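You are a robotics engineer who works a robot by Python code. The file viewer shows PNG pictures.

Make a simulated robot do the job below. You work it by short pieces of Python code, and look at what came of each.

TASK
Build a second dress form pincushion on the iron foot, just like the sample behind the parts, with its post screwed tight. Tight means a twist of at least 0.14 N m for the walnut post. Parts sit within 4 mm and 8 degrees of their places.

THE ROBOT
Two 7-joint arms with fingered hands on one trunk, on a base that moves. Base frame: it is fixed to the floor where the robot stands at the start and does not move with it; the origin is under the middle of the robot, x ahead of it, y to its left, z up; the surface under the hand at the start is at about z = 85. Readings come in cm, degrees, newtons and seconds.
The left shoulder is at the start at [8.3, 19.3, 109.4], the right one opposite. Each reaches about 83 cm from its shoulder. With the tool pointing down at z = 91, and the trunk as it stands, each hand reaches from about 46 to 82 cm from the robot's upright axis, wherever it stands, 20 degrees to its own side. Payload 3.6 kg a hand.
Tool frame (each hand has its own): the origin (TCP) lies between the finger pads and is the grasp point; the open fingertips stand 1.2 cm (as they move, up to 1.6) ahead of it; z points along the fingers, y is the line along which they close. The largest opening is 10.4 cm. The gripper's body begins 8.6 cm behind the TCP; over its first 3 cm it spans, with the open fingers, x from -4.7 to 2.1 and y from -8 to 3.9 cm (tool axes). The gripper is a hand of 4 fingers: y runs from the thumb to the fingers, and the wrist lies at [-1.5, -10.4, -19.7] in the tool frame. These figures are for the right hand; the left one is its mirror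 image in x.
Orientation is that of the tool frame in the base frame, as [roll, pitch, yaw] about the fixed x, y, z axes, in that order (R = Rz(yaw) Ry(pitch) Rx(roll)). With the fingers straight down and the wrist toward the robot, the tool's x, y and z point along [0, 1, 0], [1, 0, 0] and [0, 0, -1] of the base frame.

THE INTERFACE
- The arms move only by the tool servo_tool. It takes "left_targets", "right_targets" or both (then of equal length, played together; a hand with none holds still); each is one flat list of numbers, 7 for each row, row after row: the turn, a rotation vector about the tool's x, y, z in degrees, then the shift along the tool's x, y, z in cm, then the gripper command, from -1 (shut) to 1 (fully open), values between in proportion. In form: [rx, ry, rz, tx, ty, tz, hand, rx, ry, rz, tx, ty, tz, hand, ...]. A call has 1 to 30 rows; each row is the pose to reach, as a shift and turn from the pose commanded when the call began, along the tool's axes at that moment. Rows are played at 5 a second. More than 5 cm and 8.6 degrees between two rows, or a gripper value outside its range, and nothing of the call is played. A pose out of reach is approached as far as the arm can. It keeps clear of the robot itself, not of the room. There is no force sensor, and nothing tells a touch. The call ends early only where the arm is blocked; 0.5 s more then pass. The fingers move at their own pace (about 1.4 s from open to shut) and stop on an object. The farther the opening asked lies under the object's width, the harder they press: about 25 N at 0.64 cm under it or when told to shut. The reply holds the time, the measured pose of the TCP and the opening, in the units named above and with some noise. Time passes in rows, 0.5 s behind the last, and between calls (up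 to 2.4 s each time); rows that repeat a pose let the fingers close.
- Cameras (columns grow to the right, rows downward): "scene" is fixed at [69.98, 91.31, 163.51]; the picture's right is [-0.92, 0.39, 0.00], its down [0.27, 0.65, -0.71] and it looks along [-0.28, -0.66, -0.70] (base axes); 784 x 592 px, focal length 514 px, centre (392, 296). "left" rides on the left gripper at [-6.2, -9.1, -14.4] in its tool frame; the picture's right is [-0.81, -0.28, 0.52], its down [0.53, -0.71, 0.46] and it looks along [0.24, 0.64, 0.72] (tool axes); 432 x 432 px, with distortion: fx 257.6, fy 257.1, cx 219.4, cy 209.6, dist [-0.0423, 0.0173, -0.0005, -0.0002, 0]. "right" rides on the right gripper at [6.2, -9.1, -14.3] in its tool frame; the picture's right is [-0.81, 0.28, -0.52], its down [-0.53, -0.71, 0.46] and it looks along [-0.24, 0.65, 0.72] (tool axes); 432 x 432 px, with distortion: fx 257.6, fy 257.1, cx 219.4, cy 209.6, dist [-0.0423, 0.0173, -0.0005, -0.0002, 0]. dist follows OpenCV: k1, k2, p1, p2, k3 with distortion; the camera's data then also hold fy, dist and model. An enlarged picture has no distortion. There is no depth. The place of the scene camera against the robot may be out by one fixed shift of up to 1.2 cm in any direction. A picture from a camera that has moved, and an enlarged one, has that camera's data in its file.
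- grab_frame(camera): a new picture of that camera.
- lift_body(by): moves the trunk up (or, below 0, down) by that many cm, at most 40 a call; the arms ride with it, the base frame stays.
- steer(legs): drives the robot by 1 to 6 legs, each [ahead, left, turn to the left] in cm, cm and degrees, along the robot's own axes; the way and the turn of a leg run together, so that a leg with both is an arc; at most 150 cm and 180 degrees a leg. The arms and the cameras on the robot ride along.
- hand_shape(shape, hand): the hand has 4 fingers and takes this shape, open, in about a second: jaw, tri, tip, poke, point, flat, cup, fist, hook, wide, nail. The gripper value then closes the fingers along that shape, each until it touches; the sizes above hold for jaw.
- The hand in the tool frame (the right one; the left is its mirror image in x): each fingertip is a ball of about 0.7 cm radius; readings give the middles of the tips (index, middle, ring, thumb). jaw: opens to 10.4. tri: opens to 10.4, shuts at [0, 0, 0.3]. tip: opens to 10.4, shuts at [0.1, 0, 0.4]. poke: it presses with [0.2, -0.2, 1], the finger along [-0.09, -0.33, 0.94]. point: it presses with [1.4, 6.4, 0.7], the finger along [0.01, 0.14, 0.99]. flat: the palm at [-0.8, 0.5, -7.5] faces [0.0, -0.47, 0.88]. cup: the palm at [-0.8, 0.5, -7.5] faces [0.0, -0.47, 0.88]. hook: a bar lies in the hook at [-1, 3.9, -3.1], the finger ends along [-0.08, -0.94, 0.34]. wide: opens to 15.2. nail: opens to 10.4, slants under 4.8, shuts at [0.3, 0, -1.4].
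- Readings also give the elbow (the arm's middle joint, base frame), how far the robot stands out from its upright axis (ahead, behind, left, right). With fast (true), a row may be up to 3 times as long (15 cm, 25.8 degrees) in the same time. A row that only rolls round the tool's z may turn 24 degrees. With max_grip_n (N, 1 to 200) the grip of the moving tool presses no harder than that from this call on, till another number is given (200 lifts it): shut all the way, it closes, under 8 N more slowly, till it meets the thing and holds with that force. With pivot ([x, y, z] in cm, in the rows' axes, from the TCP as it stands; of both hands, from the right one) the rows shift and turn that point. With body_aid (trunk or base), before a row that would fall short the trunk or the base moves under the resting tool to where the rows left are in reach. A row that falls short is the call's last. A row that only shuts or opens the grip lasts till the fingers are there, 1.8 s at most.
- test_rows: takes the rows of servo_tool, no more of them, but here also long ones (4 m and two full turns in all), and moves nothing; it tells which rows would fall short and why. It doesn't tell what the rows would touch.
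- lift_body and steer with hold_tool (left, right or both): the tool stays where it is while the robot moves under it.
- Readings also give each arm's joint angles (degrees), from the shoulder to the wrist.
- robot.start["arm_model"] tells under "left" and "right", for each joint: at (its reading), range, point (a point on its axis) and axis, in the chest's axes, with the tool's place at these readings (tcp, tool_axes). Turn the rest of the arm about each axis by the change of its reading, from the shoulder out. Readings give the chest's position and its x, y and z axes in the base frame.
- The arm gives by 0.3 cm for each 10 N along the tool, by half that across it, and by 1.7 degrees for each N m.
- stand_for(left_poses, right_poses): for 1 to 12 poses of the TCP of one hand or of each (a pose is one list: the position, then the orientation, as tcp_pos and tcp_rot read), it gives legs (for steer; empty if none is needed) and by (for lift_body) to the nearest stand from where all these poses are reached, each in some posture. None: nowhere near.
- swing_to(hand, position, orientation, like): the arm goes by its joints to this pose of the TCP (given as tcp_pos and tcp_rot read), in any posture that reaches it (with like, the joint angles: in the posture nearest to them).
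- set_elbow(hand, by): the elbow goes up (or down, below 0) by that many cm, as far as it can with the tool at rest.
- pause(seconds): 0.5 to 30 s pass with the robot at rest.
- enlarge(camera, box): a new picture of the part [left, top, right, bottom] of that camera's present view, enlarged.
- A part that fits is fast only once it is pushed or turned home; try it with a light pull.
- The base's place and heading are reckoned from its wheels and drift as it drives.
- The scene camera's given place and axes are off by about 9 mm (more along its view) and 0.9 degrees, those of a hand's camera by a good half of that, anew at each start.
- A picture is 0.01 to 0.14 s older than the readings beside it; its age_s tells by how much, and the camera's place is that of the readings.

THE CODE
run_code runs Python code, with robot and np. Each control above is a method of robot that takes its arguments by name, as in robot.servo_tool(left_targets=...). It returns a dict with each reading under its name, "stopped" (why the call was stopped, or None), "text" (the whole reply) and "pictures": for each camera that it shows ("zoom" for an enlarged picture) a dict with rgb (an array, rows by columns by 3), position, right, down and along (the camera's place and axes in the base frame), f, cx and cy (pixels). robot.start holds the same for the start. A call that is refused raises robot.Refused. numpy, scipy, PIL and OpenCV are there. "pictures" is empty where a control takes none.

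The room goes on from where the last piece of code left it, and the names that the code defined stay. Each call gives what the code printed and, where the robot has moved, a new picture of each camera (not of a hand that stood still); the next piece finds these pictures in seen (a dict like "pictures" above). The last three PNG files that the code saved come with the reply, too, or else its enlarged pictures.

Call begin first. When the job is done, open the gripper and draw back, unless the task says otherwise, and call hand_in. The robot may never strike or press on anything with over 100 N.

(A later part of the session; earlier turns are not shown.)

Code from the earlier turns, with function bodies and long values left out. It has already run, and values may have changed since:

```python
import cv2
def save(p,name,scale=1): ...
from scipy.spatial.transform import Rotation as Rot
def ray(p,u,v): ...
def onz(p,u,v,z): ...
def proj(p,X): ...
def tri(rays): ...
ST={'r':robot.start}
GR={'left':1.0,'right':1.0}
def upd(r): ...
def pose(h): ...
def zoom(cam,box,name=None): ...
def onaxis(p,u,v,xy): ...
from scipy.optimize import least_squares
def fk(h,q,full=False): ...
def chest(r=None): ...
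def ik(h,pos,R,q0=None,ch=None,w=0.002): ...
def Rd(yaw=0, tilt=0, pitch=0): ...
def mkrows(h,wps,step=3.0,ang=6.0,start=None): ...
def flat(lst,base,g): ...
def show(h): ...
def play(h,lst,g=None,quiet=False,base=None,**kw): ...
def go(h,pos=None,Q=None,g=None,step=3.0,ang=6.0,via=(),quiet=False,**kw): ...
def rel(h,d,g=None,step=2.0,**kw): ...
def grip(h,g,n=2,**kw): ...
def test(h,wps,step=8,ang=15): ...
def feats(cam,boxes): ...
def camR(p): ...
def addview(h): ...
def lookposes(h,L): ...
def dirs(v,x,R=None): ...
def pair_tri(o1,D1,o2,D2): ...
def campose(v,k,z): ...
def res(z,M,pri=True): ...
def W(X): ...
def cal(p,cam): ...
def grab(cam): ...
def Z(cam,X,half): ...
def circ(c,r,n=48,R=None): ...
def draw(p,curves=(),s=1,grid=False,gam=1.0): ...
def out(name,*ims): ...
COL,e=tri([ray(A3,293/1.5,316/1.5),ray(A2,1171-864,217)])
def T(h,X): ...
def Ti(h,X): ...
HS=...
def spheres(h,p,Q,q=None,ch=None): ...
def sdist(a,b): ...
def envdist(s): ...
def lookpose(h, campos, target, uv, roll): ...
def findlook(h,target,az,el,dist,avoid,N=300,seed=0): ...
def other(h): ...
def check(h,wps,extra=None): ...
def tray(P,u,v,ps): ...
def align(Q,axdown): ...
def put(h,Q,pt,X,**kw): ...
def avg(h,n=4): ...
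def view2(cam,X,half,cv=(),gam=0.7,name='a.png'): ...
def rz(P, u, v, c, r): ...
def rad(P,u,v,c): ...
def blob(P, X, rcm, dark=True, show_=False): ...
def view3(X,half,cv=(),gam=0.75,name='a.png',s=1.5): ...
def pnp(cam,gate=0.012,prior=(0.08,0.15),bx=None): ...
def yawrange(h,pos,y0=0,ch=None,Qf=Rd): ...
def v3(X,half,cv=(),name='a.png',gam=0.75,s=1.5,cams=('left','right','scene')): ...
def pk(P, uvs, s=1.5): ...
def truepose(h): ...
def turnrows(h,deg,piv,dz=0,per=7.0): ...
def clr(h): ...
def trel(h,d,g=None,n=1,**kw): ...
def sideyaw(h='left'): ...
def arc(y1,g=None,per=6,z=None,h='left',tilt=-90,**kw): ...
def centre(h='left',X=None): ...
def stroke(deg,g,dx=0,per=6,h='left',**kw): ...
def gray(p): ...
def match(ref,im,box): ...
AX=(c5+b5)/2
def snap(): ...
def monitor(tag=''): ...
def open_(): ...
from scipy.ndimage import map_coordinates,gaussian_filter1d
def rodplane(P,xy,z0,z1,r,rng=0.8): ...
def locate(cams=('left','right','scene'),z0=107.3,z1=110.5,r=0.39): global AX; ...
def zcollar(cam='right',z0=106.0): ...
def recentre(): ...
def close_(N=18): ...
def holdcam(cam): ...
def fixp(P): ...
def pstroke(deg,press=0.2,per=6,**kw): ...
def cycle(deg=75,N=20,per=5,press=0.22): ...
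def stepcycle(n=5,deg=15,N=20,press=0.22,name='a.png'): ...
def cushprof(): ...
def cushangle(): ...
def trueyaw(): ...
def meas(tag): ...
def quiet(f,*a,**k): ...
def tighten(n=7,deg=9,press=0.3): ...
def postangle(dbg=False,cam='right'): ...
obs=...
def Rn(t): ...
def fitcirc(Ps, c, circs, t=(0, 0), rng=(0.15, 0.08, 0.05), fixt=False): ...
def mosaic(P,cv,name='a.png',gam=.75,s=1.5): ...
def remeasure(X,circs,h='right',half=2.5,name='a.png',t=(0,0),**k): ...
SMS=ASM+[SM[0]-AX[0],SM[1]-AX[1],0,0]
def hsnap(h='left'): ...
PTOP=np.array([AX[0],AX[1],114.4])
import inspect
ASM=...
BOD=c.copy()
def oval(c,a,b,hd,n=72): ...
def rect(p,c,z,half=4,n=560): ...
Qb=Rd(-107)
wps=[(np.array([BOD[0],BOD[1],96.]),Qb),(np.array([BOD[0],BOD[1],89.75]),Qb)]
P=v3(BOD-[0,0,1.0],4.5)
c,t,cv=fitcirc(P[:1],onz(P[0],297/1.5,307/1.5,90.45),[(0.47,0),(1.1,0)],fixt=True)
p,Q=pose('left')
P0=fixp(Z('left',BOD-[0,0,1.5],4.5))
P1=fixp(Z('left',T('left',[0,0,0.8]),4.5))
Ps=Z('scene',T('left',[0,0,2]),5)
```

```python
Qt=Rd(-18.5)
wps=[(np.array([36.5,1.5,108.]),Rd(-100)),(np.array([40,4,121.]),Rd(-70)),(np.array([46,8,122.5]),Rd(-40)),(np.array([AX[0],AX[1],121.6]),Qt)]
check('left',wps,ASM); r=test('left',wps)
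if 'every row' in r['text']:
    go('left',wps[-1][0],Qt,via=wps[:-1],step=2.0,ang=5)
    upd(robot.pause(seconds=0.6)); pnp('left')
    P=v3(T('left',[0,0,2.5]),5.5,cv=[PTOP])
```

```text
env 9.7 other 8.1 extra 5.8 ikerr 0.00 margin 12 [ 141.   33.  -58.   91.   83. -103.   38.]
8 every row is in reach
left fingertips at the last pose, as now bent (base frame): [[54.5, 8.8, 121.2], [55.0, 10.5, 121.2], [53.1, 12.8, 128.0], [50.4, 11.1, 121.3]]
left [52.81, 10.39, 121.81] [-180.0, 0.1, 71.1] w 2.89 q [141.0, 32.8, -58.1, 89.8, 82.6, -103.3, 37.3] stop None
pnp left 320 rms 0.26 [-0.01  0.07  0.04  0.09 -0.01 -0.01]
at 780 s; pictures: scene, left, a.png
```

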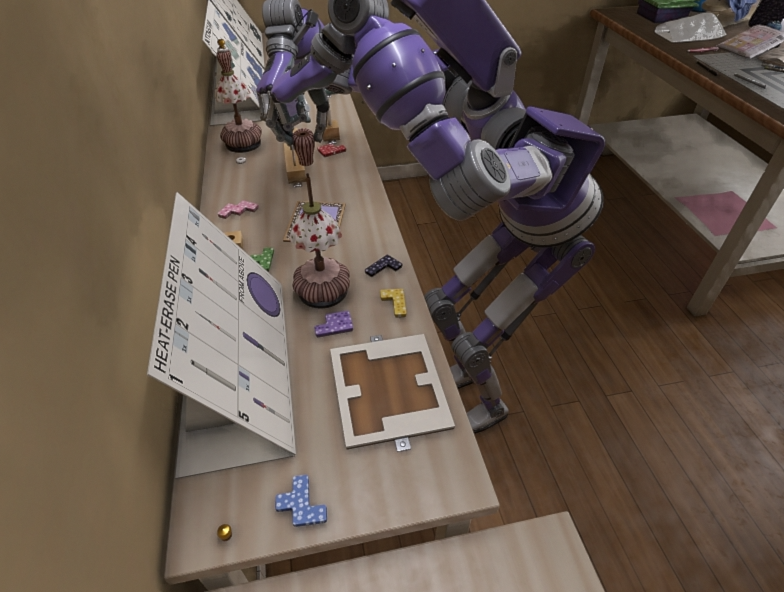

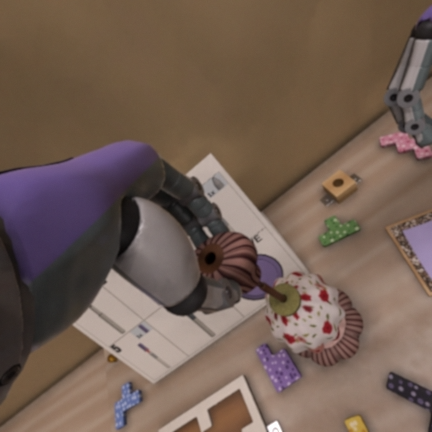

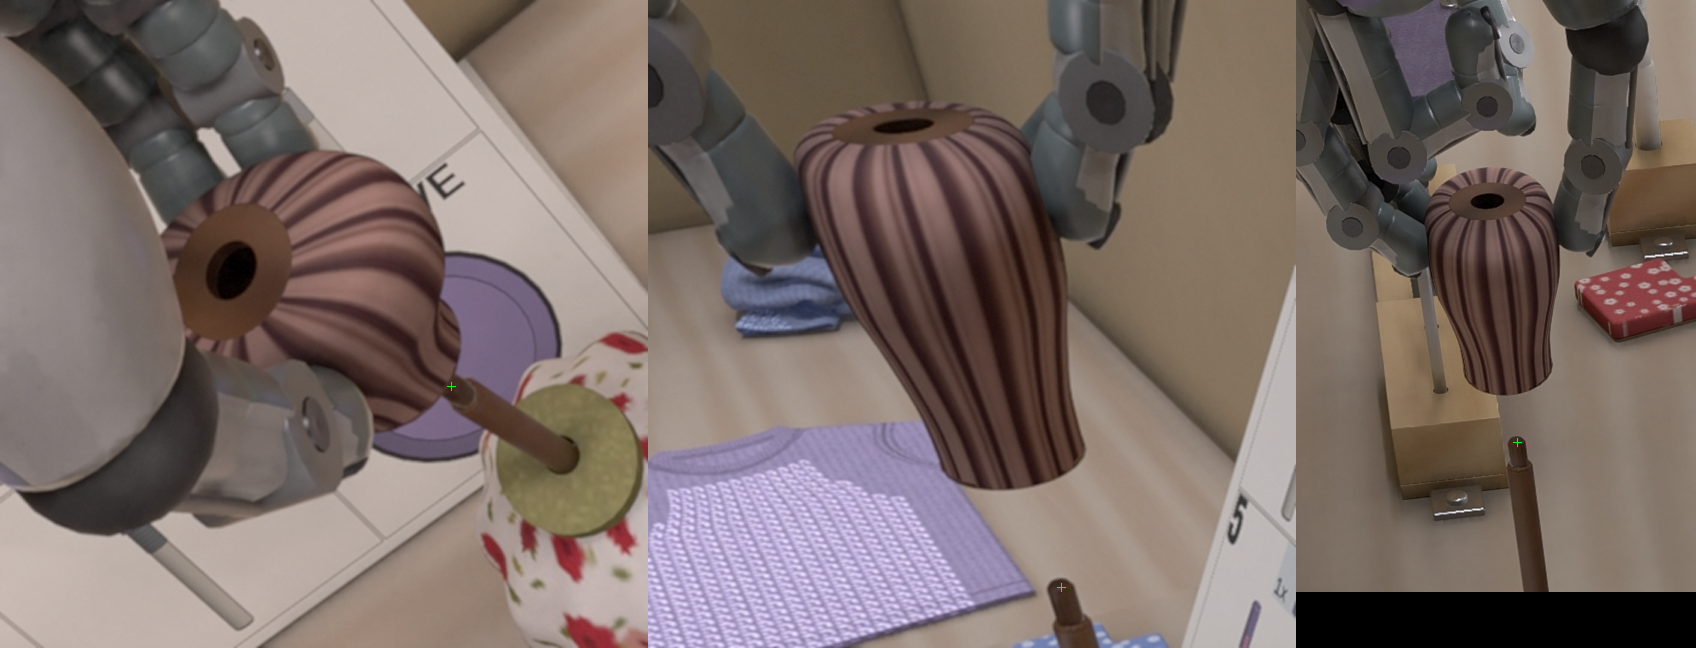

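```python
c=pk(P,[(231,270),(903,126),(1487,201)])
c,t,cv=fitcirc(P,c,[(0.47,0),(1.1,0)])
P2=[fixp(Z(cam,c-[0,0,5.0],2.6)) for cam in ('left','right','scene')]
mosaic(P2,[circ(c-[0,0,5.3],1.45),PTOP],'a.png')
print(c-PTOP)
```

```text
[ 52.67  10.54 122.3 ] [0.01 0.04 0.03]
centre [ 52.68  10.54 122.29] tilt [0.32 0.95] inliers 355 402
[0.01 0.3  7.89]
at 780 s; pictures: a.png
```

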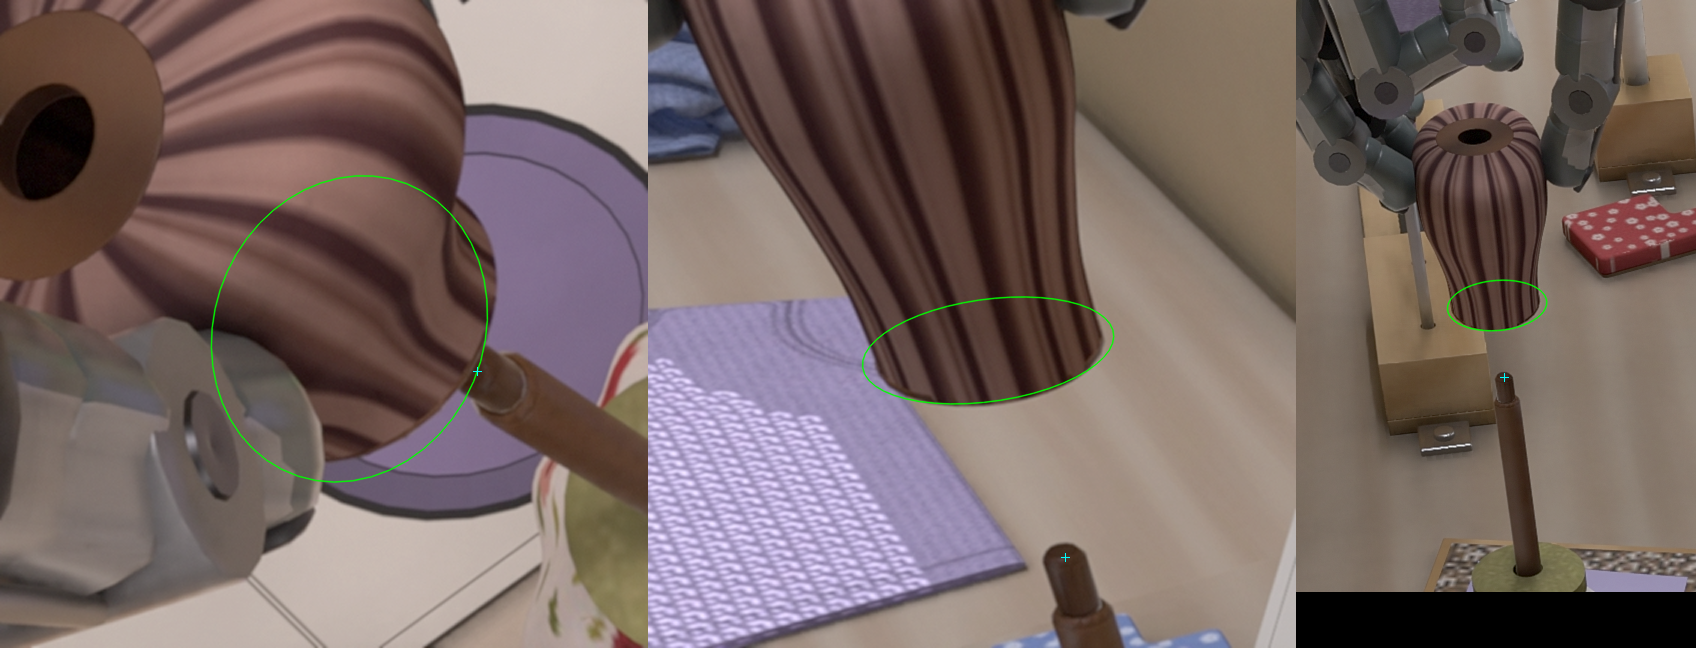

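```python
def fitbase(Ps,c,ab=(1.55,1.32),hd=71.5,rng=(0.2,0.1,0.05),fixab=False):
    w=np.r_[c,ab].astype(float);a=np.linspace(0,2*np.pi,120,endpoint=False);Rz=Rot.from_euler('z',hd,degrees=True)
    def pts(w,a): return w[:3]+Rz.apply(np.c_[w[3]*np.cos(a),w[4]*np.sin(a),0*a])
    for rg in rng:
        obs_=[]
        for P in Ps:
            im=cv2.GaussianBlur(P['rgb'].astype(np.float32),(0,0),0.8);ppc=P['f']/((w[:3]-P['position'])@P['along'])
            X=pts(w,a);d=P['position']-w[:3];d[2]=0;d/=np.linalg.norm(d);u=X-w[:3];u/=np.linalg.norm(u,axis=1)[:,None];vis=u@d>0.15
            uv=proj(P,X);tg=proj(P,pts(w,a+1e-3))-uv;n=np.c_[tg[:,1],-tg[:,0]];n/=np.linalg.norm(n,axis=1)[:,None]
            n*=np.sign(np.einsum('ij,ij->i',n,uv-uv.mean(0)))[:,None]
            s=np.arange(-max(2,rg*ppc),max(2,rg*ppc)+.01,0.25);q=uv[:,None]+s[None,:,None]*n[:,None]-0.5
            pr=np.stack([map_coordinates(im[:,:,k],[q[...,1],q[...,0]],order=1,mode='nearest') for k in range(3)],-1)
            g=np.gradient(pr,axis=1).sum(2)*4;i=g.argmax(1);m=g.max(1);ok=(i>0)&(i<len(s)-1)&(m>12)&vis
            obs_.append((P,a[ok],(uv+s[i][:,None]*n)[ok],n[ok],ppc))
        f=lambda w:np.concatenate([np.einsum('ij,ij->i',proj(P,pts(w,aa))-u,n)/ppc/0.015 for P,aa,u,n,ppc in obs_]+[(w[3:]-ab)*(300 if fixab else 1)])
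        w=least_squares(f,w,loss='cauchy').x
    e=f(w)[:-2];print('base',w,'inl',(abs(e)<1.5).sum(),len(e),[len(o[1]) for o in obs_])
    return w,pts(w,np.r_[a,0])
w,cvb=fitbase(P2,c-[0,0,5.3]);mosaic(P2,[cvb,PTOP],'a.png');print(c-w[:3],w[:3]-PTOP)
```

```text
base [ 52.7   10.48 117.02   1.57   1.29] inl 138 147 [42, 50, 55]
[-0.02  0.06  5.27] [0.03 0.24 2.62]
at 780 s; pictures: a.png
```

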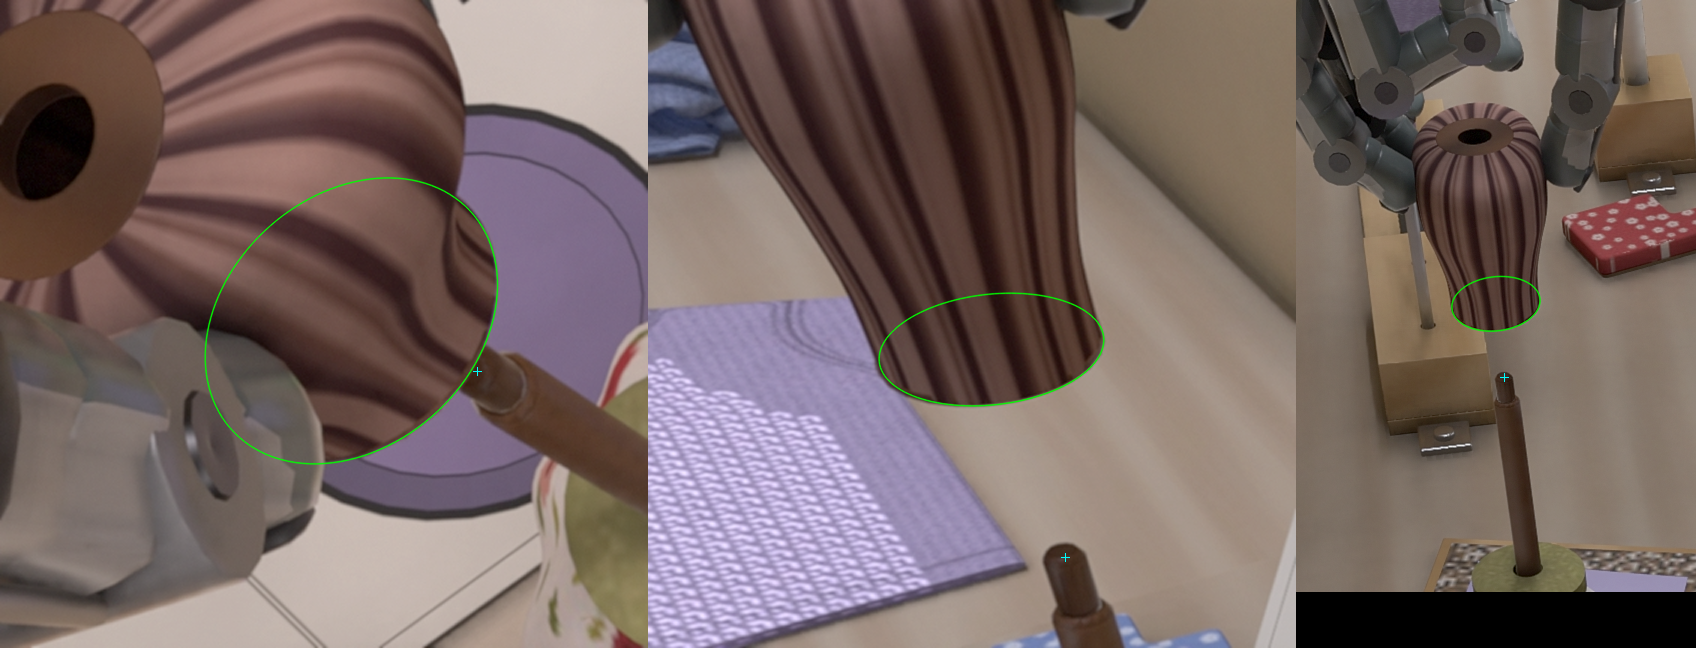

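```python
def wrel(h,d,n=1,**k): return trel(h,pose(h)[1].inv().apply(d),n=n,**k)
def measbod(cb):
    upd(robot.pause(seconds=0.5));pnp('left')
    Pt=[fixp(Z(cam,cb+[0,0,5.27],2.2)) for cam in ('left','right','scene')]
    ct,t,cv=fitcirc(Pt,cb+[0,0,5.27],[(0.47,0),(1.1,0)],rng=(0.2,0.1,0.05))
    Pb=[fixp(Z(cam,cb+[0,0,0.3],2.8)) for cam in ('left','right','scene')]
    w,cvb=fitbase(Pb,ct-[0,0,5.27],ab=(1.57,1.29),fixab=True);mosaic(Pb,[cvb,PTOP]+cv,'a.png');print('top',ct-PTOP,'base',w[:3]-PTOP);return w[:3]
d=np.array([-0.02,-0.26,-2.2]);wrel('left',d,n=4);cb=measbod(w[:3]+d)
```

```text
left [52.76, 10.05, 119.29] [180.0, 0.1, 70.9] w 2.98 q [138.3, 35.0, -59.4, 94.7, 82.3, -100.8, 39.5] stop None
pnp left 304 rms 0.25 [ 0.01  0.04 -0.01  0.07  0.02  0.02]
centre [ 52.55  10.35 120.02] tilt [-0.79  0.25] inliers 349 403
base [ 52.63  10.34 114.75   1.57   1.29] inl 108 136 [41, 49, 46]
top [-0.12  0.1   5.62] base [-0.04  0.1   0.35]
at 782 s; pictures: scene, left, a.png
```

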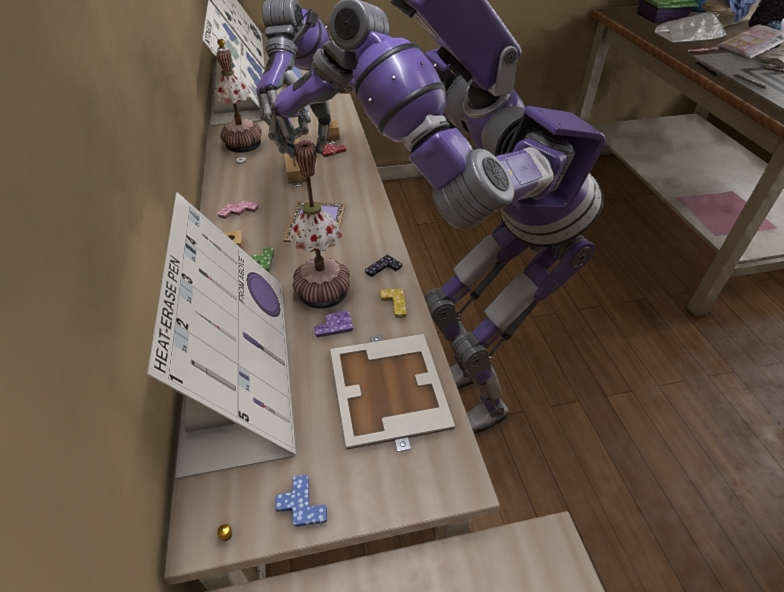

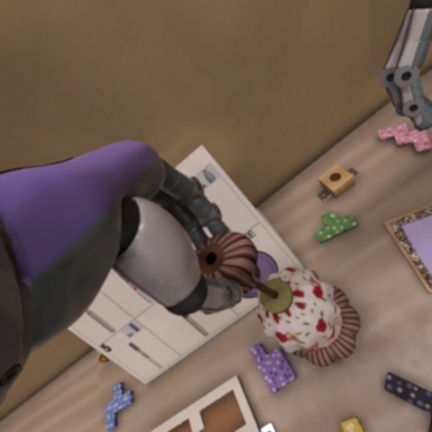

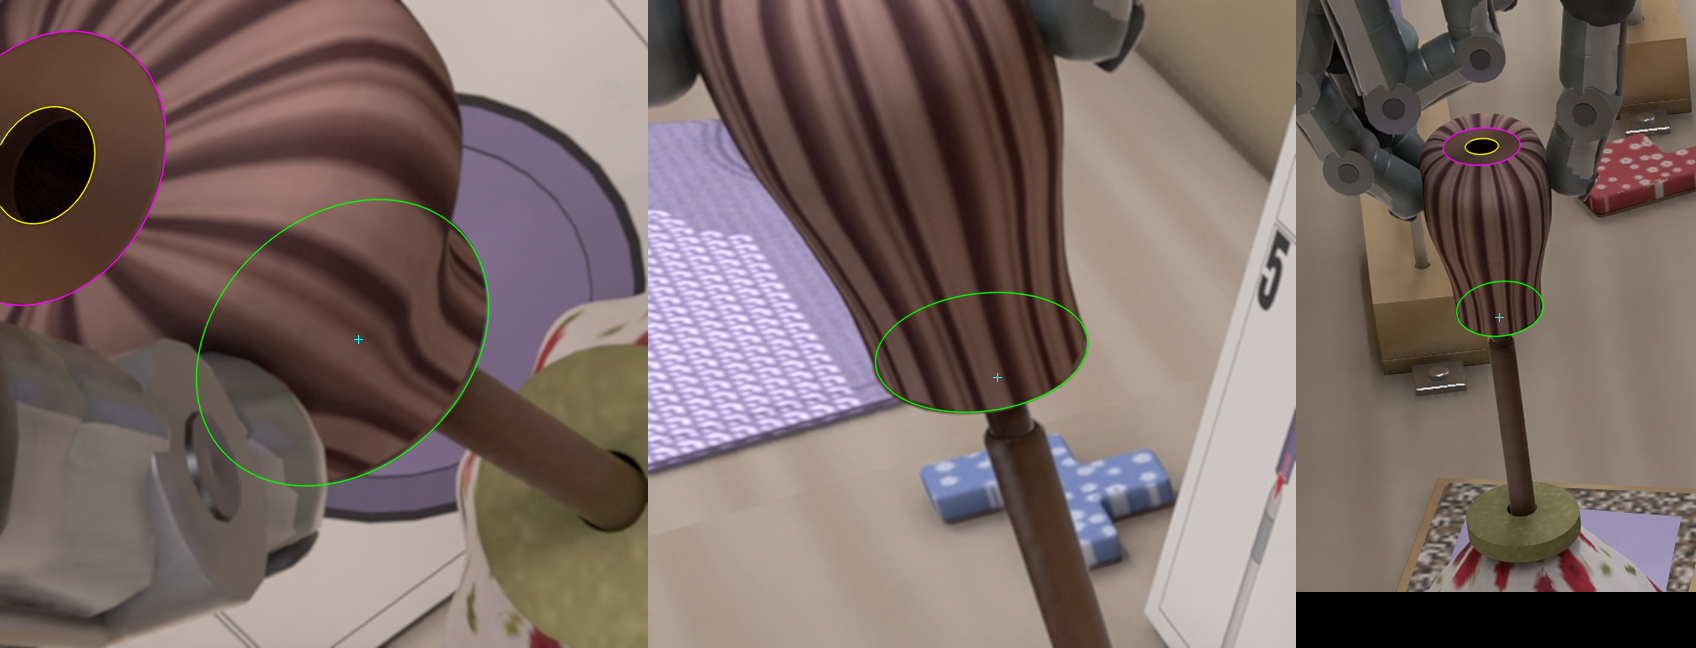

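```python
d=np.array([0.05,-0.10,-0.2]);wrel('left',d,n=2);wrel('left',[0,0,-0.7],n=3);cb=measbod(cb+d+[0,0,-0.7])
```

```text
left [52.7, 10.04, 119.25] [179.8, 0.1, 71.0] w 2.98 q [138.2, 34.8, -59.5, 94.7, 82.1, -100.7, 39.6] stop None
left [52.85, 9.94, 118.58] [179.8, 0.1, 71.0] w 2.98 q [137.3, 35.3, -59.6, 95.9, 81.7, -100.1, 40.1] stop None
pnp left 283 rms 0.25 [-0.08  0.04 -0.01  0.05  0.16 -0.14]
centre [ 52.69  10.22 119.11] tilt [-0.58  0.78] inliers 346 397
base [ 52.76  10.17 113.84   1.57   1.28] inl 96 108 [44, 34, 30]
top [ 0.01 -0.02  4.71] base [ 0.09 -0.07 -0.56]
at 784 s; pictures: scene, left, a.png
```

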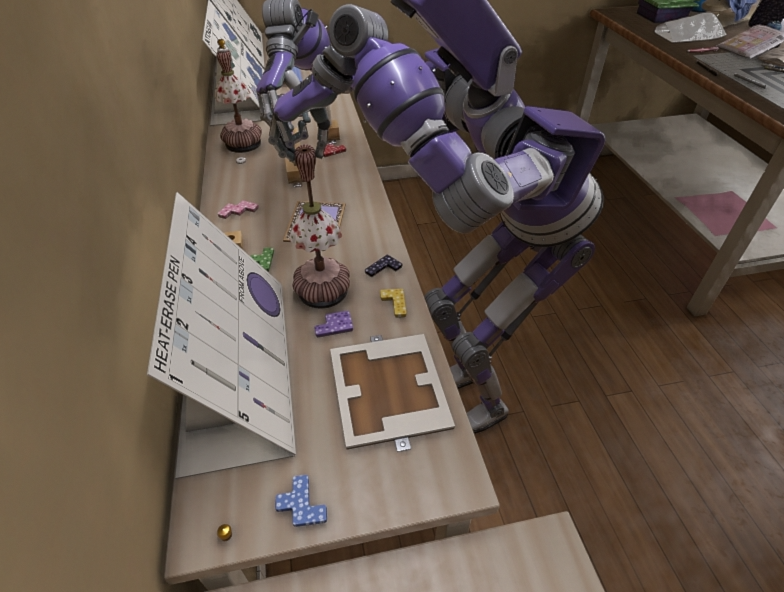

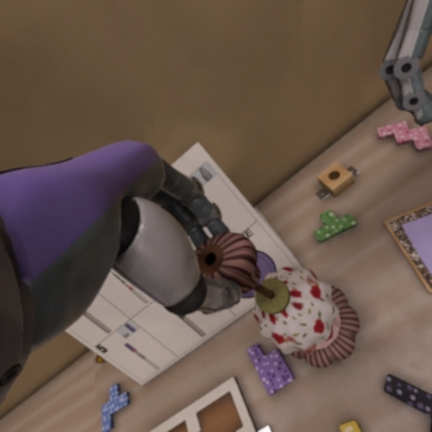

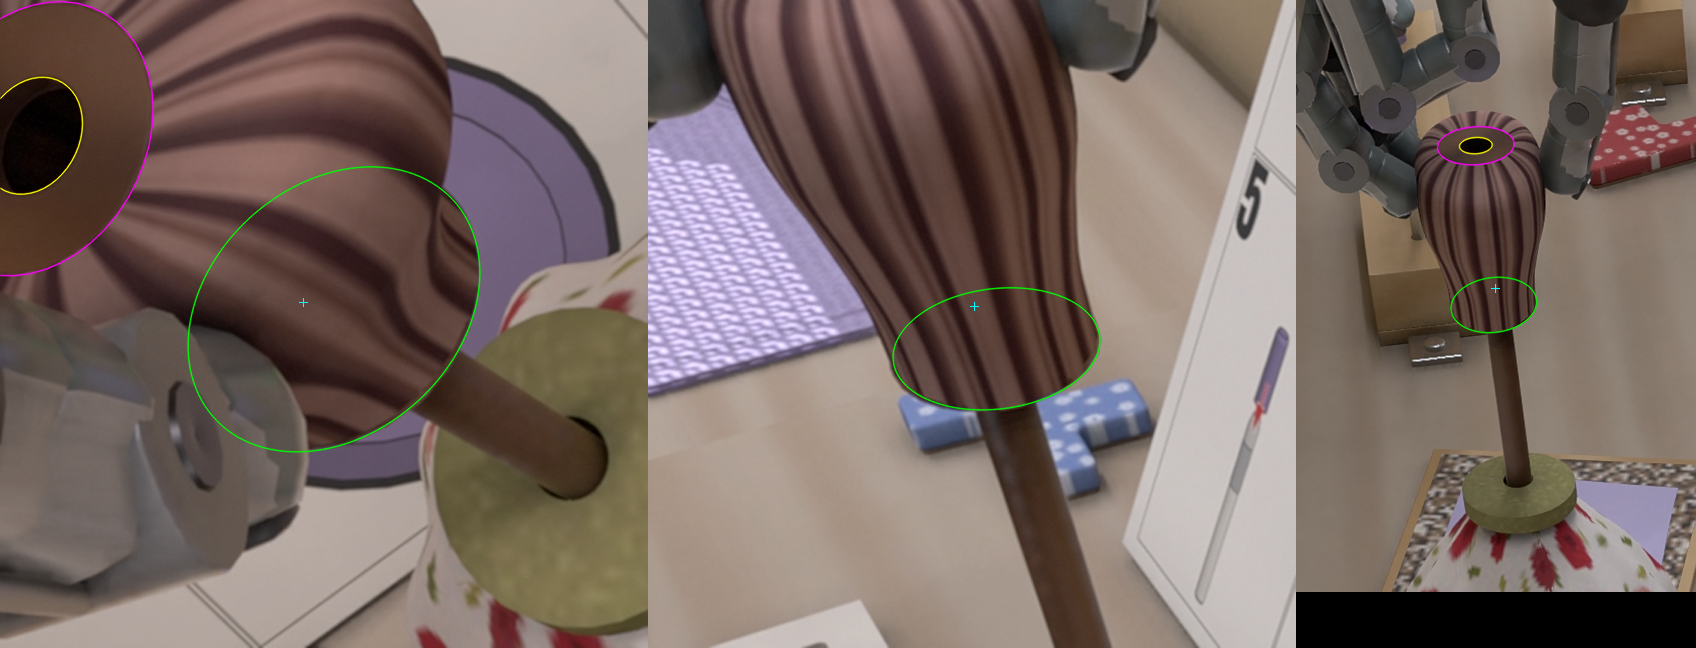

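```python
Q=pose('left')[1]
rv=Q.inv().apply([0.35,0.8,0]);d=Q.inv().apply([-0.06,0.05,0])
rows=list(rv)+list(d)+[GR['left']]
r=upd(robot.servo_tool(left_targets=[float(x) for x in rows*2],pivot=[0,0,4.7]));show('left')
wrel('left',[0,0,-1.2],n=5);cb=measbod(cb+[-0.06,0.05,-1.2]);print(Ti('left',cb))
```

```text
left [52.82, 9.99, 118.53] [-179.3, 0.0, 71.2] w 2.89 q [137.5, 34.9, -59.8, 95.3, 82.0, -100.8, 40.1] stop None
left [52.69, 9.94, 117.36] [-179.3, 0.0, 71.2] w 3.04 q [135.9, 35.7, -60.0, 97.4, 81.3, -99.9, 41.1] stop None
pnp left 320 rms 0.27 [-0.07  0.13  0.04 -0.06  0.02 -0.09]
centre [ 52.65  10.13 117.94] tilt [ 0.69 -0.9 ] inliers 342 397
base [ 52.62  10.19 112.65   1.53   1.29] inl 97 117 [38, 35, 44]
top [-0.03 -0.11  3.54] base [-0.05 -0.05 -1.75]
[ 0.22 -0.09  4.75]
at 787 s; pictures: scene, left, a.png
```

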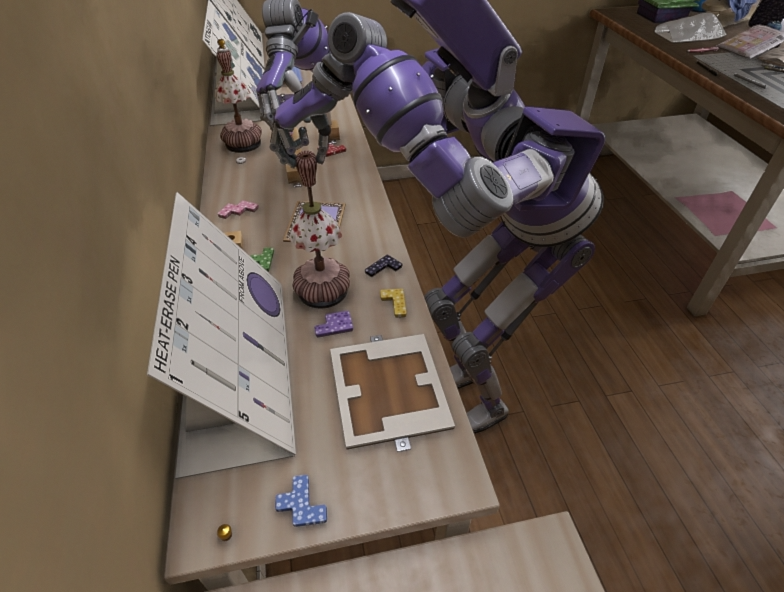

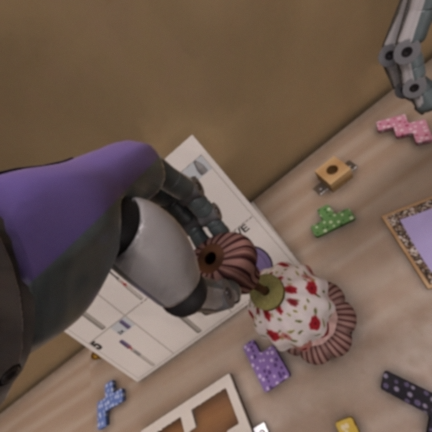

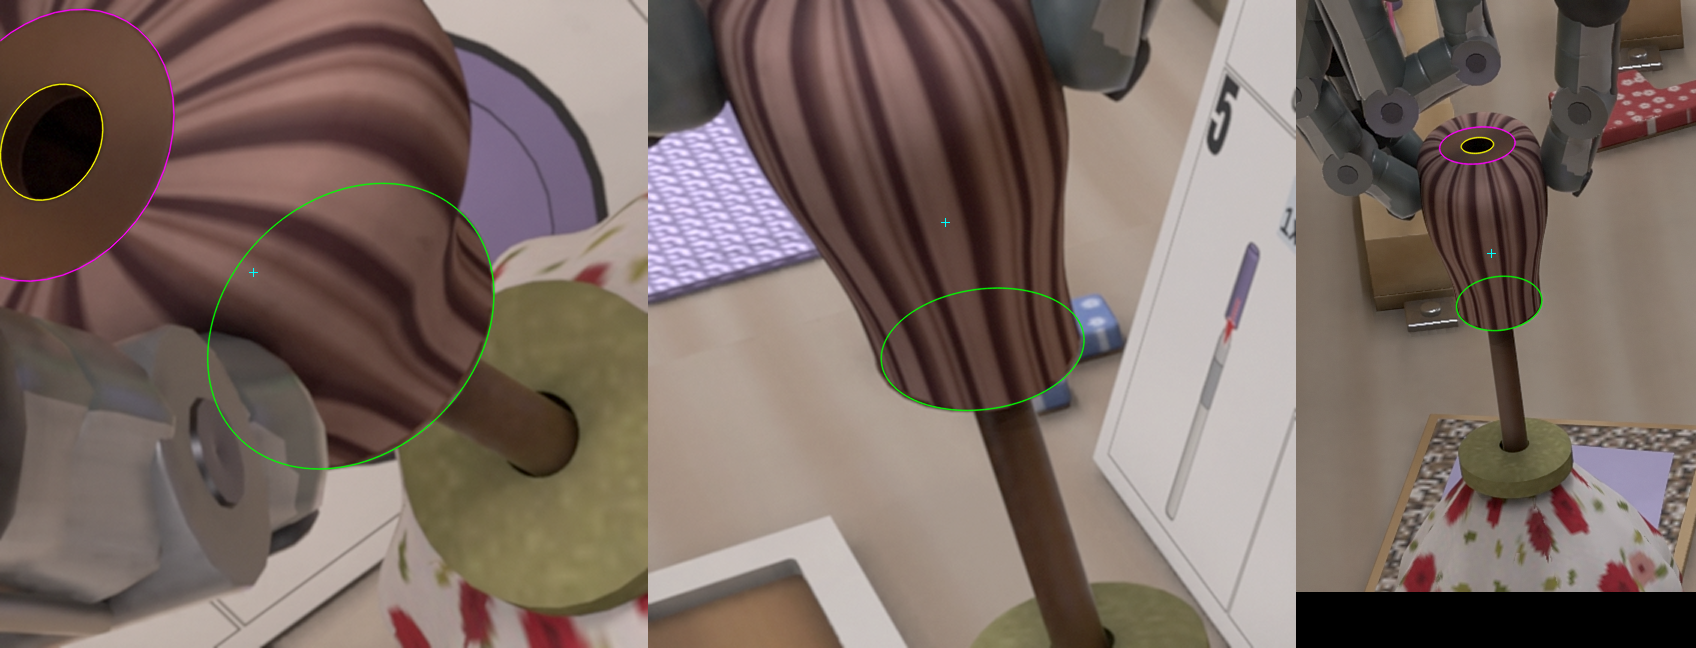

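```python
wrel('left',[0.03,0.08,-2.5],n=7);cb=measbod(cb+[0.03,0.08,-2.5])
e=(PTOP-cb)*[1,1,0]
if np.linalg.norm(e)<0.25 and abs(cb[2]-110.15)<0.2:
    d=e*0.7+[0,0,107.7-cb[2]];wrel('left',d,n=7);cb=measbod(cb+d)
```

```text
left [52.74, 10.11, 114.8] [-179.3, 0.0, 71.2] w 3.01 q [132.8, 37.5, -60.3, 101.0, 79.9, -98.1, 42.2] stop None
pnp left 319 rms 0.26 [-0.01  0.06  0.05 -0.05 -0.02 -0.06]
centre [ 52.7   10.27 115.49] tilt [ 1.73 -0.28] inliers 332 405
base [ 52.61  10.28 110.23   1.57   1.29] inl 108 117 [31, 42, 44]
top [0.02 0.03 1.09] base [-0.06  0.04 -4.17]
left [52.79, 10.08, 112.27] [-179.3, 0.0, 71.2] w 3.15 q [129.6, 39.0, -60.9, 104.5, 78.1, -96.2, 43.5] stop None
pnp left 295 rms 0.26 [ 0.13  0.06 -0.01  0.04 -0.07  0.03]
centre [ 52.71  10.32 112.92] tilt [1.57 0.37] inliers 252 336
base [ 52.6   10.21 107.53   1.47   1.29] inl 67 86 [36, 29, 21]
top [ 0.04  0.07 -1.48] base [-0.07 -0.03 -6.87]
at 791 s; pictures: scene, left, a.png
```

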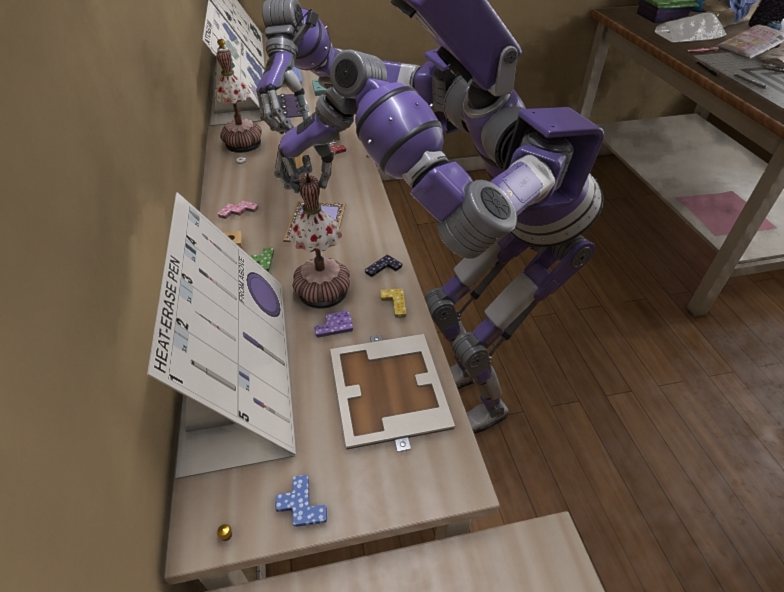

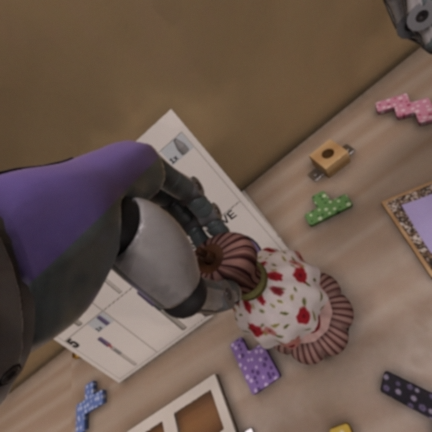

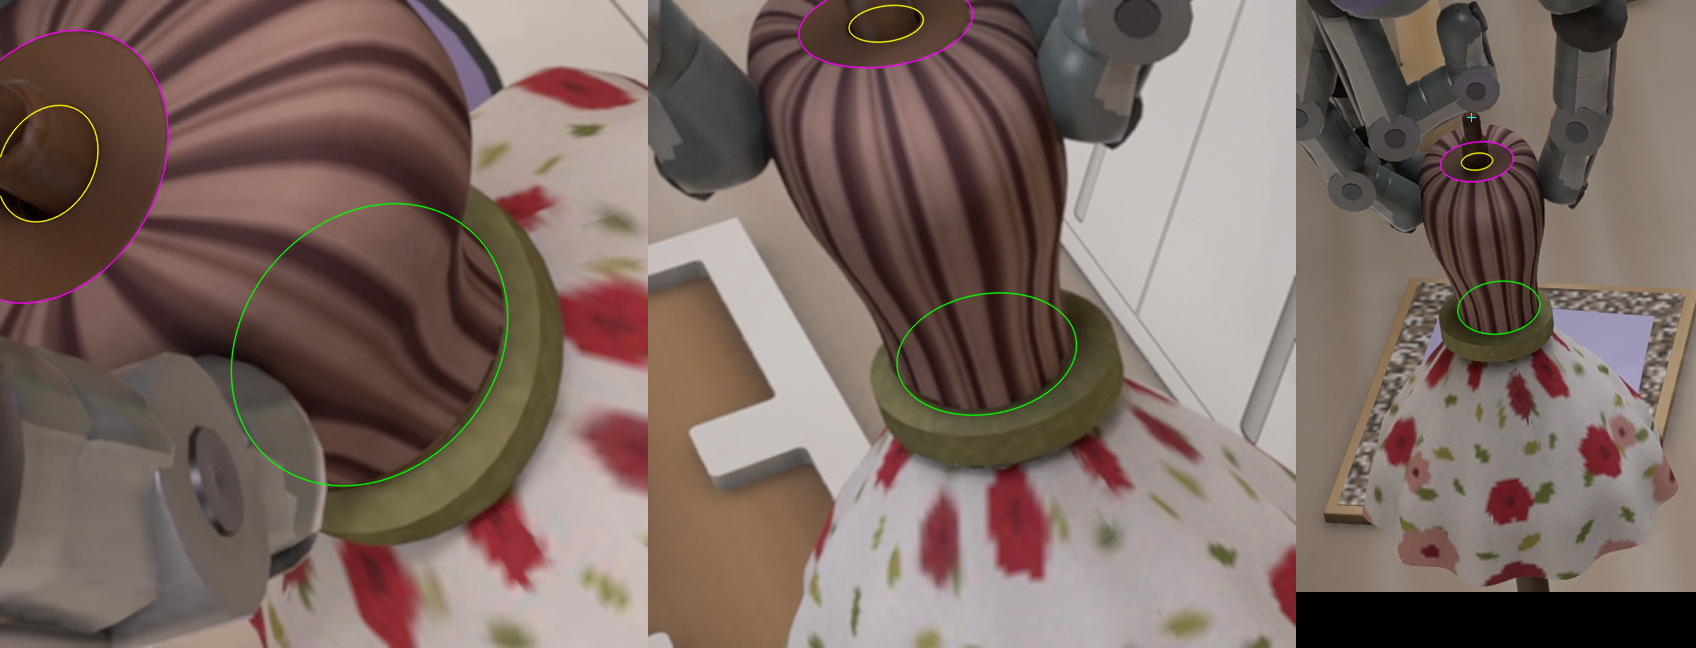

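```python
grip('left',-0.15,3);grip('left',0.15,2)
wrel('left',[0,0,2.5],n=3);wrel('left',[0,0,5],n=4)
c,t=remeasure([AX[0],AX[1],112.85],[(1.1,0)],h='left',half=3.5)
locate(z0=97.,z1=98.5,r=0.6) if False else None
```

```text
w 4.35 [[-0.87, 2.93, 0.45], [0.91, 2.94, 0.42], [2.57, -0.7, -5.5], [0.04, -3.0, 0.38]] None
w 5.78 [[-0.9, 3.68, 0.39], [0.92, 3.69, 0.42], [2.45, -0.67, -5.47], [-0.03, -3.77, 0.3]] None
left [52.97, 10.07, 114.81] [-179.3, 0.1, 71.2] w 5.78 q [132.3, 37.4, -59.7, 101.1, 79.6, -98.4, 42.2] stop None
left [52.79, 10.01, 119.86] [-179.3, 0.0, 71.2] w 5.8 q [137.5, 33.8, -58.8, 93.3, 81.6, -101.9, 39.1] stop None
pnp left 376 rms 0.28 [ 0.03  0.08  0.02 -0.01  0.02 -0.1 ]
centre [ 52.67  10.27 112.85] tilt [0.49 0.1 ] inliers 149 202
offset [-0.    0.02 -1.55]
at 796 s; pictures: scene, left, a.png
```

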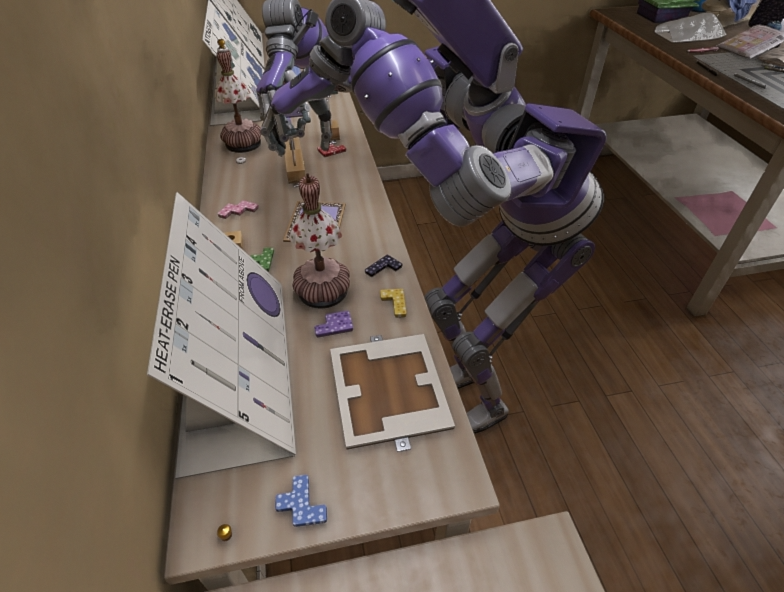

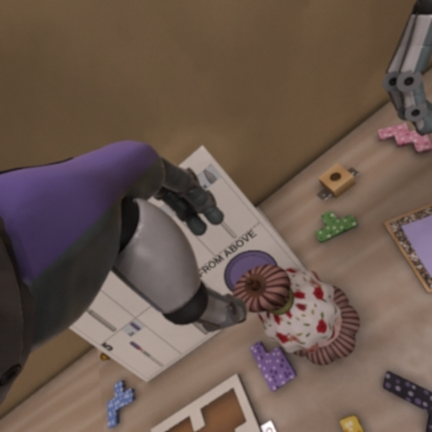

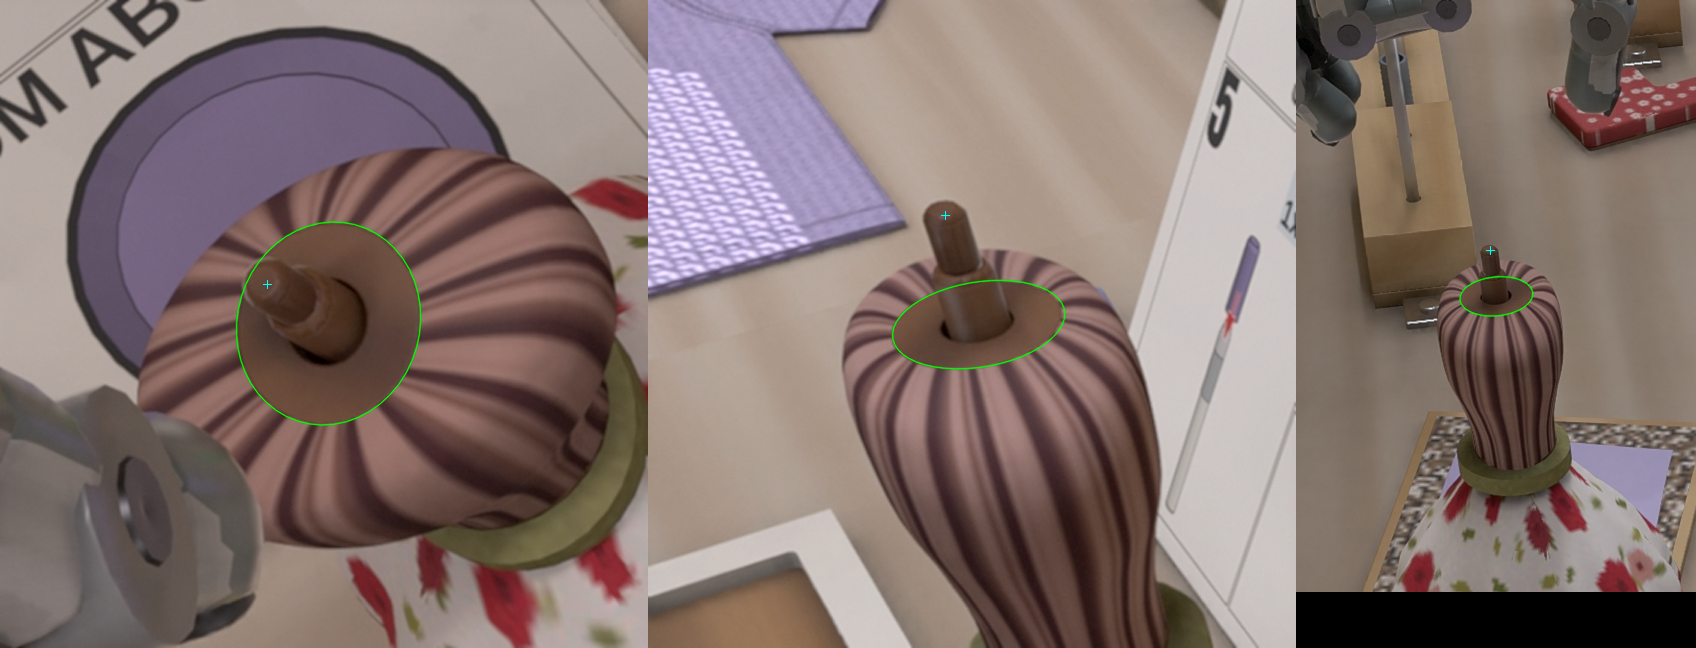

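```python
ASM=np.array([[AX[0],AX[1],z,r] for z,r in [(88,6.5),(92,5),(97,2),(101.5,5.2),(104.5,3.6),(107,2),(109,2.2),(111.5,3),(114,1)]])
print('SMS',SMS); print('obs',np.array(obs)); print(HS)
q0=np.array(ST['r']['right_joint angles'])
for yaw in (-75,-60,-45,-30,-15,0,10):
  for tilt in (0,-10):
    Q=Rd(yaw,tilt);p=np.array([COL[0],COL[1],86.3]);q,e=ik('right',p,Q);s=spheres('right',p,Q,q)
    print(yaw,tilt,q.round(),round(e,2),'env %.1f sample %.1f obs %.1f'%(envdist(s[5:]),sdist(s,SMS),sdist(s,np.array(obs))))
```

```text
SMS [[ 55.92 -63.    88.     7.  ]
 [ 55.92 -63.    95.     2.  ]
 [ 55.92 -63.   102.     5.5 ]
 [ 55.92 -63.   106.     3.  ]
 [ 55.92 -63.   110.     2.5 ]
 [ 55.92 -63.   114.     2.  ]]
obs [[ 33.  -58.   88.    2. ]
 [ 33.  -58.   92.    2. ]
 [ 33.  -58.   96.    2. ]
 [ 33.  -58.   99.    2. ]
 [ 45.8 -39.   90.    1. ]
 [ 45.8 -39.   94.    1. ]
 [ 45.8 -39.   98.    1. ]
 [ 44.5 -46.   90.    1. ]
 [ 44.5 -46.   94.    1. ]
 [ 44.5 -46.   99.    1. ]]
[[  0.6   6.    0.3   1. ]
 [ -1.1   6.    0.3   1. ]
 [ -2.8   6.    0.    1. ]
 [  0.   -6.    0.2   1. ]
 [  0.6   6.   -4.    1.5]
 [ -3.    6.   -4.    1.5]
 [  0.5   4.   -8.    2. ]
 [ -3.    4.   -8.    2. ]
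 [  0.   -5.   -3.5   1.3]
 [  0.   -3.5  -8.    2.3]
 [ -1.    0.  -10.    3.5]
 [ -1.3  -3.  -12.5   4. ]
 [ -1.5  -6.5 -15.    4.8]
 [ -1.5 -10.4 -19.7   6. ]
 [  6.2  -9.1 -14.3   3. ]]
-75 0 [ 100.   58.  -67.   69. -139.   87.  -95.] 0.0 env 2.1 sample -3.8 obs 1.1
-75 -10 [ 107.   51.  -75.   58. -138.   91. -102.] 0.0 env 2.0 sample -3.6 obs 1.7
-60 0 [  97.   63.  -64.   75. -136.   78. -107.] 0.0 env 2.1 sample -3.1 obs 0.2
-60 -10 [ 103.   57.  -71.   68. -138.   84. -112.] 0.0 env 2.0 sample -2.7 obs 1.5
-45 0 [  94.   67.  -62.   77. -131.   68. -122.] 0.0 env 2.1 sample -1.7 obs 0.3
-45 -10 [  99.   62.  -67.   74. -137.   76. -124.] 0.0 env 2.0 sample -1.3 obs 0.4
-30 0 [  92.   70.  -61.   76. -123.   59. -140.] 0.0 env 2.1 sample -0.1 obs 1.1
-30 -10 [  96.   67.  -64.   77. -132.   67. -138.] 0.0 env 2.0 sample 0.4 obs 0.2
-15 0 [  92.   71.  -60.   72. -110.   53. -162.] 0.0 env 2.1 sample 1.0 obs 2.2
-15 -10 [  93.   70.  -63.   77. -123.   58. -156.] 0.0 env 2.0 sample 2.1 obs 0.9
0 0 [ 135.   73. -121.   75.  -90.   36. -171.] 2.21 env 2.1 sample -0.6 obs 1.4
0 -10 [ 146.   68. -138.   75.  -91.   32. -171.] 0.34 env 2.0 sample 1.9 obs 1.5
10 0 [ 150.   71. -142.   80.  -90.   27. -171.] 4.64 env 1.9 sample -1.7 obs 0.9
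10 -10 [ 151.   68. -146.   80.  -95.   26. -171.] 2.55 env 2.0 sample 0.8 obs -0.2
at 796 s; pictures: none, as the robot has not moved
```

```python
HS0=HS.copy()
def narrow(w=5):
    global HS
    HS=HS0.copy();y=w/2+0.7
    HS[0]=[0.9,y,0.3,0.9];HS[1]=[-0.9,y,0.3,0.9];HS[2]=[-2.6,2,-2.8,1.2];HS[3]=[0,-y,0.3,0.9];HS[4,1]=y+1.8;HS[5,1]=y+1.5;HS[8,1]=-y-1.2
narrow(5)
def worst(s,o):
    D=np.linalg.norm(s[:,None,:3]-o[None,:,:3],axis=2)-s[:,3:4]-o[None,:,3];i,j=np.unravel_index(D.argmin(),D.shape);return '%.1f (%d,%d)'%(D[i,j],i,j)
for yaw in (-35,-25,-20,-15,-10,-5):
  for tilt,pitch in ((0,0),(-10,0),(-10,-10),(-10,10)):
    Q=Rd(yaw,tilt,pitch);p=np.array([COL[0],COL[1],86.3]);q,e=ik('right',p,Q);s=spheres('right',p,Q,q)
    print(yaw,tilt,pitch,q.round(),round(e,2),'sample',worst(s,SMS),'obs',worst(s,np.array(obs)),'elbow',s[-1,:3].round())
P=Z('scene',[52,-52,92],14);out('a.png',draw(P,[np.array(o[:3]) for o in obs]+[np.array(COL)],gam=0.7))
```

```text
-35 0 0 [  93.   69.  -61.   77. -126.   62. -133.] 0.0 sample -0.9 (5,0) obs 0.8 (15,9) elbow [ 20. -48. 107.]
-35 -10 0 [  96.   65.  -65.   76. -134.   70. -133.] 0.0 sample -0.1 (5,0) obs 0.2 (15,9) elbow [ 22. -47. 107.]
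-35 -10 -10 [  89.   70.  -62.   86. -145.   65. -123.] 0.0 sample 0.3 (5,0) obs -0.5 (15,9) elbow [ 20. -48. 106.]
-35 -10 10 [ 103.   59.  -68.   63. -125.   75. -143.] 0.0 sample -0.4 (5,0) obs 1.9 (15,9) elbow [ 25. -45. 107.]
-25 0 0 [  92.   70.  -61.   75. -119.   57. -147.] 0.0 sample -0.1 (2,0) obs 1.5 (15,9) elbow [ 20. -48. 107.]
-25 -10 0 [  95.   68.  -64.   77. -129.   64. -144.] 0.0 sample 0.5 (2,0) obs 0.4 (15,9) elbow [ 21. -47. 107.]
-25 -10 -10 [  87.   73.  -61.   87. -140.   55. -133.] 0.0 sample 0.6 (2,0) obs -1.5 (13,9) elbow [ 18. -48. 107.]
-25 -10 10 [ 102.   61.  -67.   65. -122.   71. -153.] 0.0 sample 0.4 (2,0) obs 1.7 (15,9) elbow [ 25. -45. 107.]
-20 0 0 [  92.   71.  -60.   74. -115.   55. -154.] 0.0 sample 0.1 (2,0) obs 1.8 (15,9) elbow [ 20. -48. 107.]
-20 -10 0 [  94.   69.  -63.   77. -126.   61. -150.] 0.0 sample 0.7 (2,0) obs 0.6 (15,9) elbow [ 21. -47. 107.]
-20 -10 -10 [  87.   74.  -61.   86. -136.   51. -139.] 0.0 sample 0.7 (2,0) obs -1.7 (13,9) elbow [ 18. -49. 107.]
-20 -10 10 [ 101.   62.  -66.   65. -120.   70. -158.] 0.0 sample 0.6 (2,0) obs 1.7 (15,9) elbow [ 24. -46. 107.]
-15 0 0 [  92.   71.  -60.   72. -110.   53. -162.] 0.0 sample 0.3 (2,0) obs 2.2 (15,9) elbow [ 19. -48. 107.]
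-15 -10 0 [  93.   70.  -63.   77. -123.   58. -156.] 0.0 sample 0.9 (2,0) obs 0.9 (15,9) elbow [ 20. -48. 107.]
-15 -10 -10 [  86.   75.  -61.   86. -132.   47. -146.] 0.0 sample 0.9 (2,0) obs -1.7 (13,9) elbow [ 17. -49. 107.]
-15 -10 10 [ 101.   63.  -66.   65. -118.   68. -164.] 0.0 sample 0.9 (2,0) obs 1.7 (15,9) elbow [ 24. -46. 107.]
-10 0 0 [  91.   71.  -59.   70. -105.   52. -171.] 0.0 sample 0.5 (12,2) obs 2.6 (15,9) elbow [ 20. -48. 107.]
-10 -10 0 [  93.   70.  -62.   76. -119.   55. -163.] 0.0 sample 1.1 (2,0) obs 1.2 (15,9) elbow [ 20. -48. 107.]
-10 -10 -10 [  86.   76.  -61.   84. -126.   42. -154.] 0.0 sample 1.1 (2,0) obs -1.4 (13,9) elbow [ 17. -49. 107.]
-10 -10 10 [ 100.   63.  -65.   65. -115.   66. -170.] 0.0 sample 1.1 (2,0) obs 1.8 (15,9) elbow [ 24. -46. 107.]
-5 0 0 [ 128.   73. -111.   72.  -90.   39. -171.] 0.97 sample -0.0 (12,2) obs 1.9 (14,9) elbow [ 20. -48. 112.]
-5 -10 0 [  93.   71.  -62.   75. -115.   53. -171.] 0.0 sample 1.3 (2,0) obs 1.6 (15,9) elbow [ 20. -48. 107.]
-5 -10 -10 [  86.   77.  -62.   83. -119.   39. -163.] 0.0 sample 1.2 (2,0) obs -0.8 (13,9) elbow [ 16. -49. 108.]
-5 -10 10 [ 134.   63. -121.   66.  -91.   49. -171.] 0.24 sample 1.4 (2,0) obs 3.5 (15,9) elbow [ 24. -46. 114.]
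at 796 s; pictures: a.png
```

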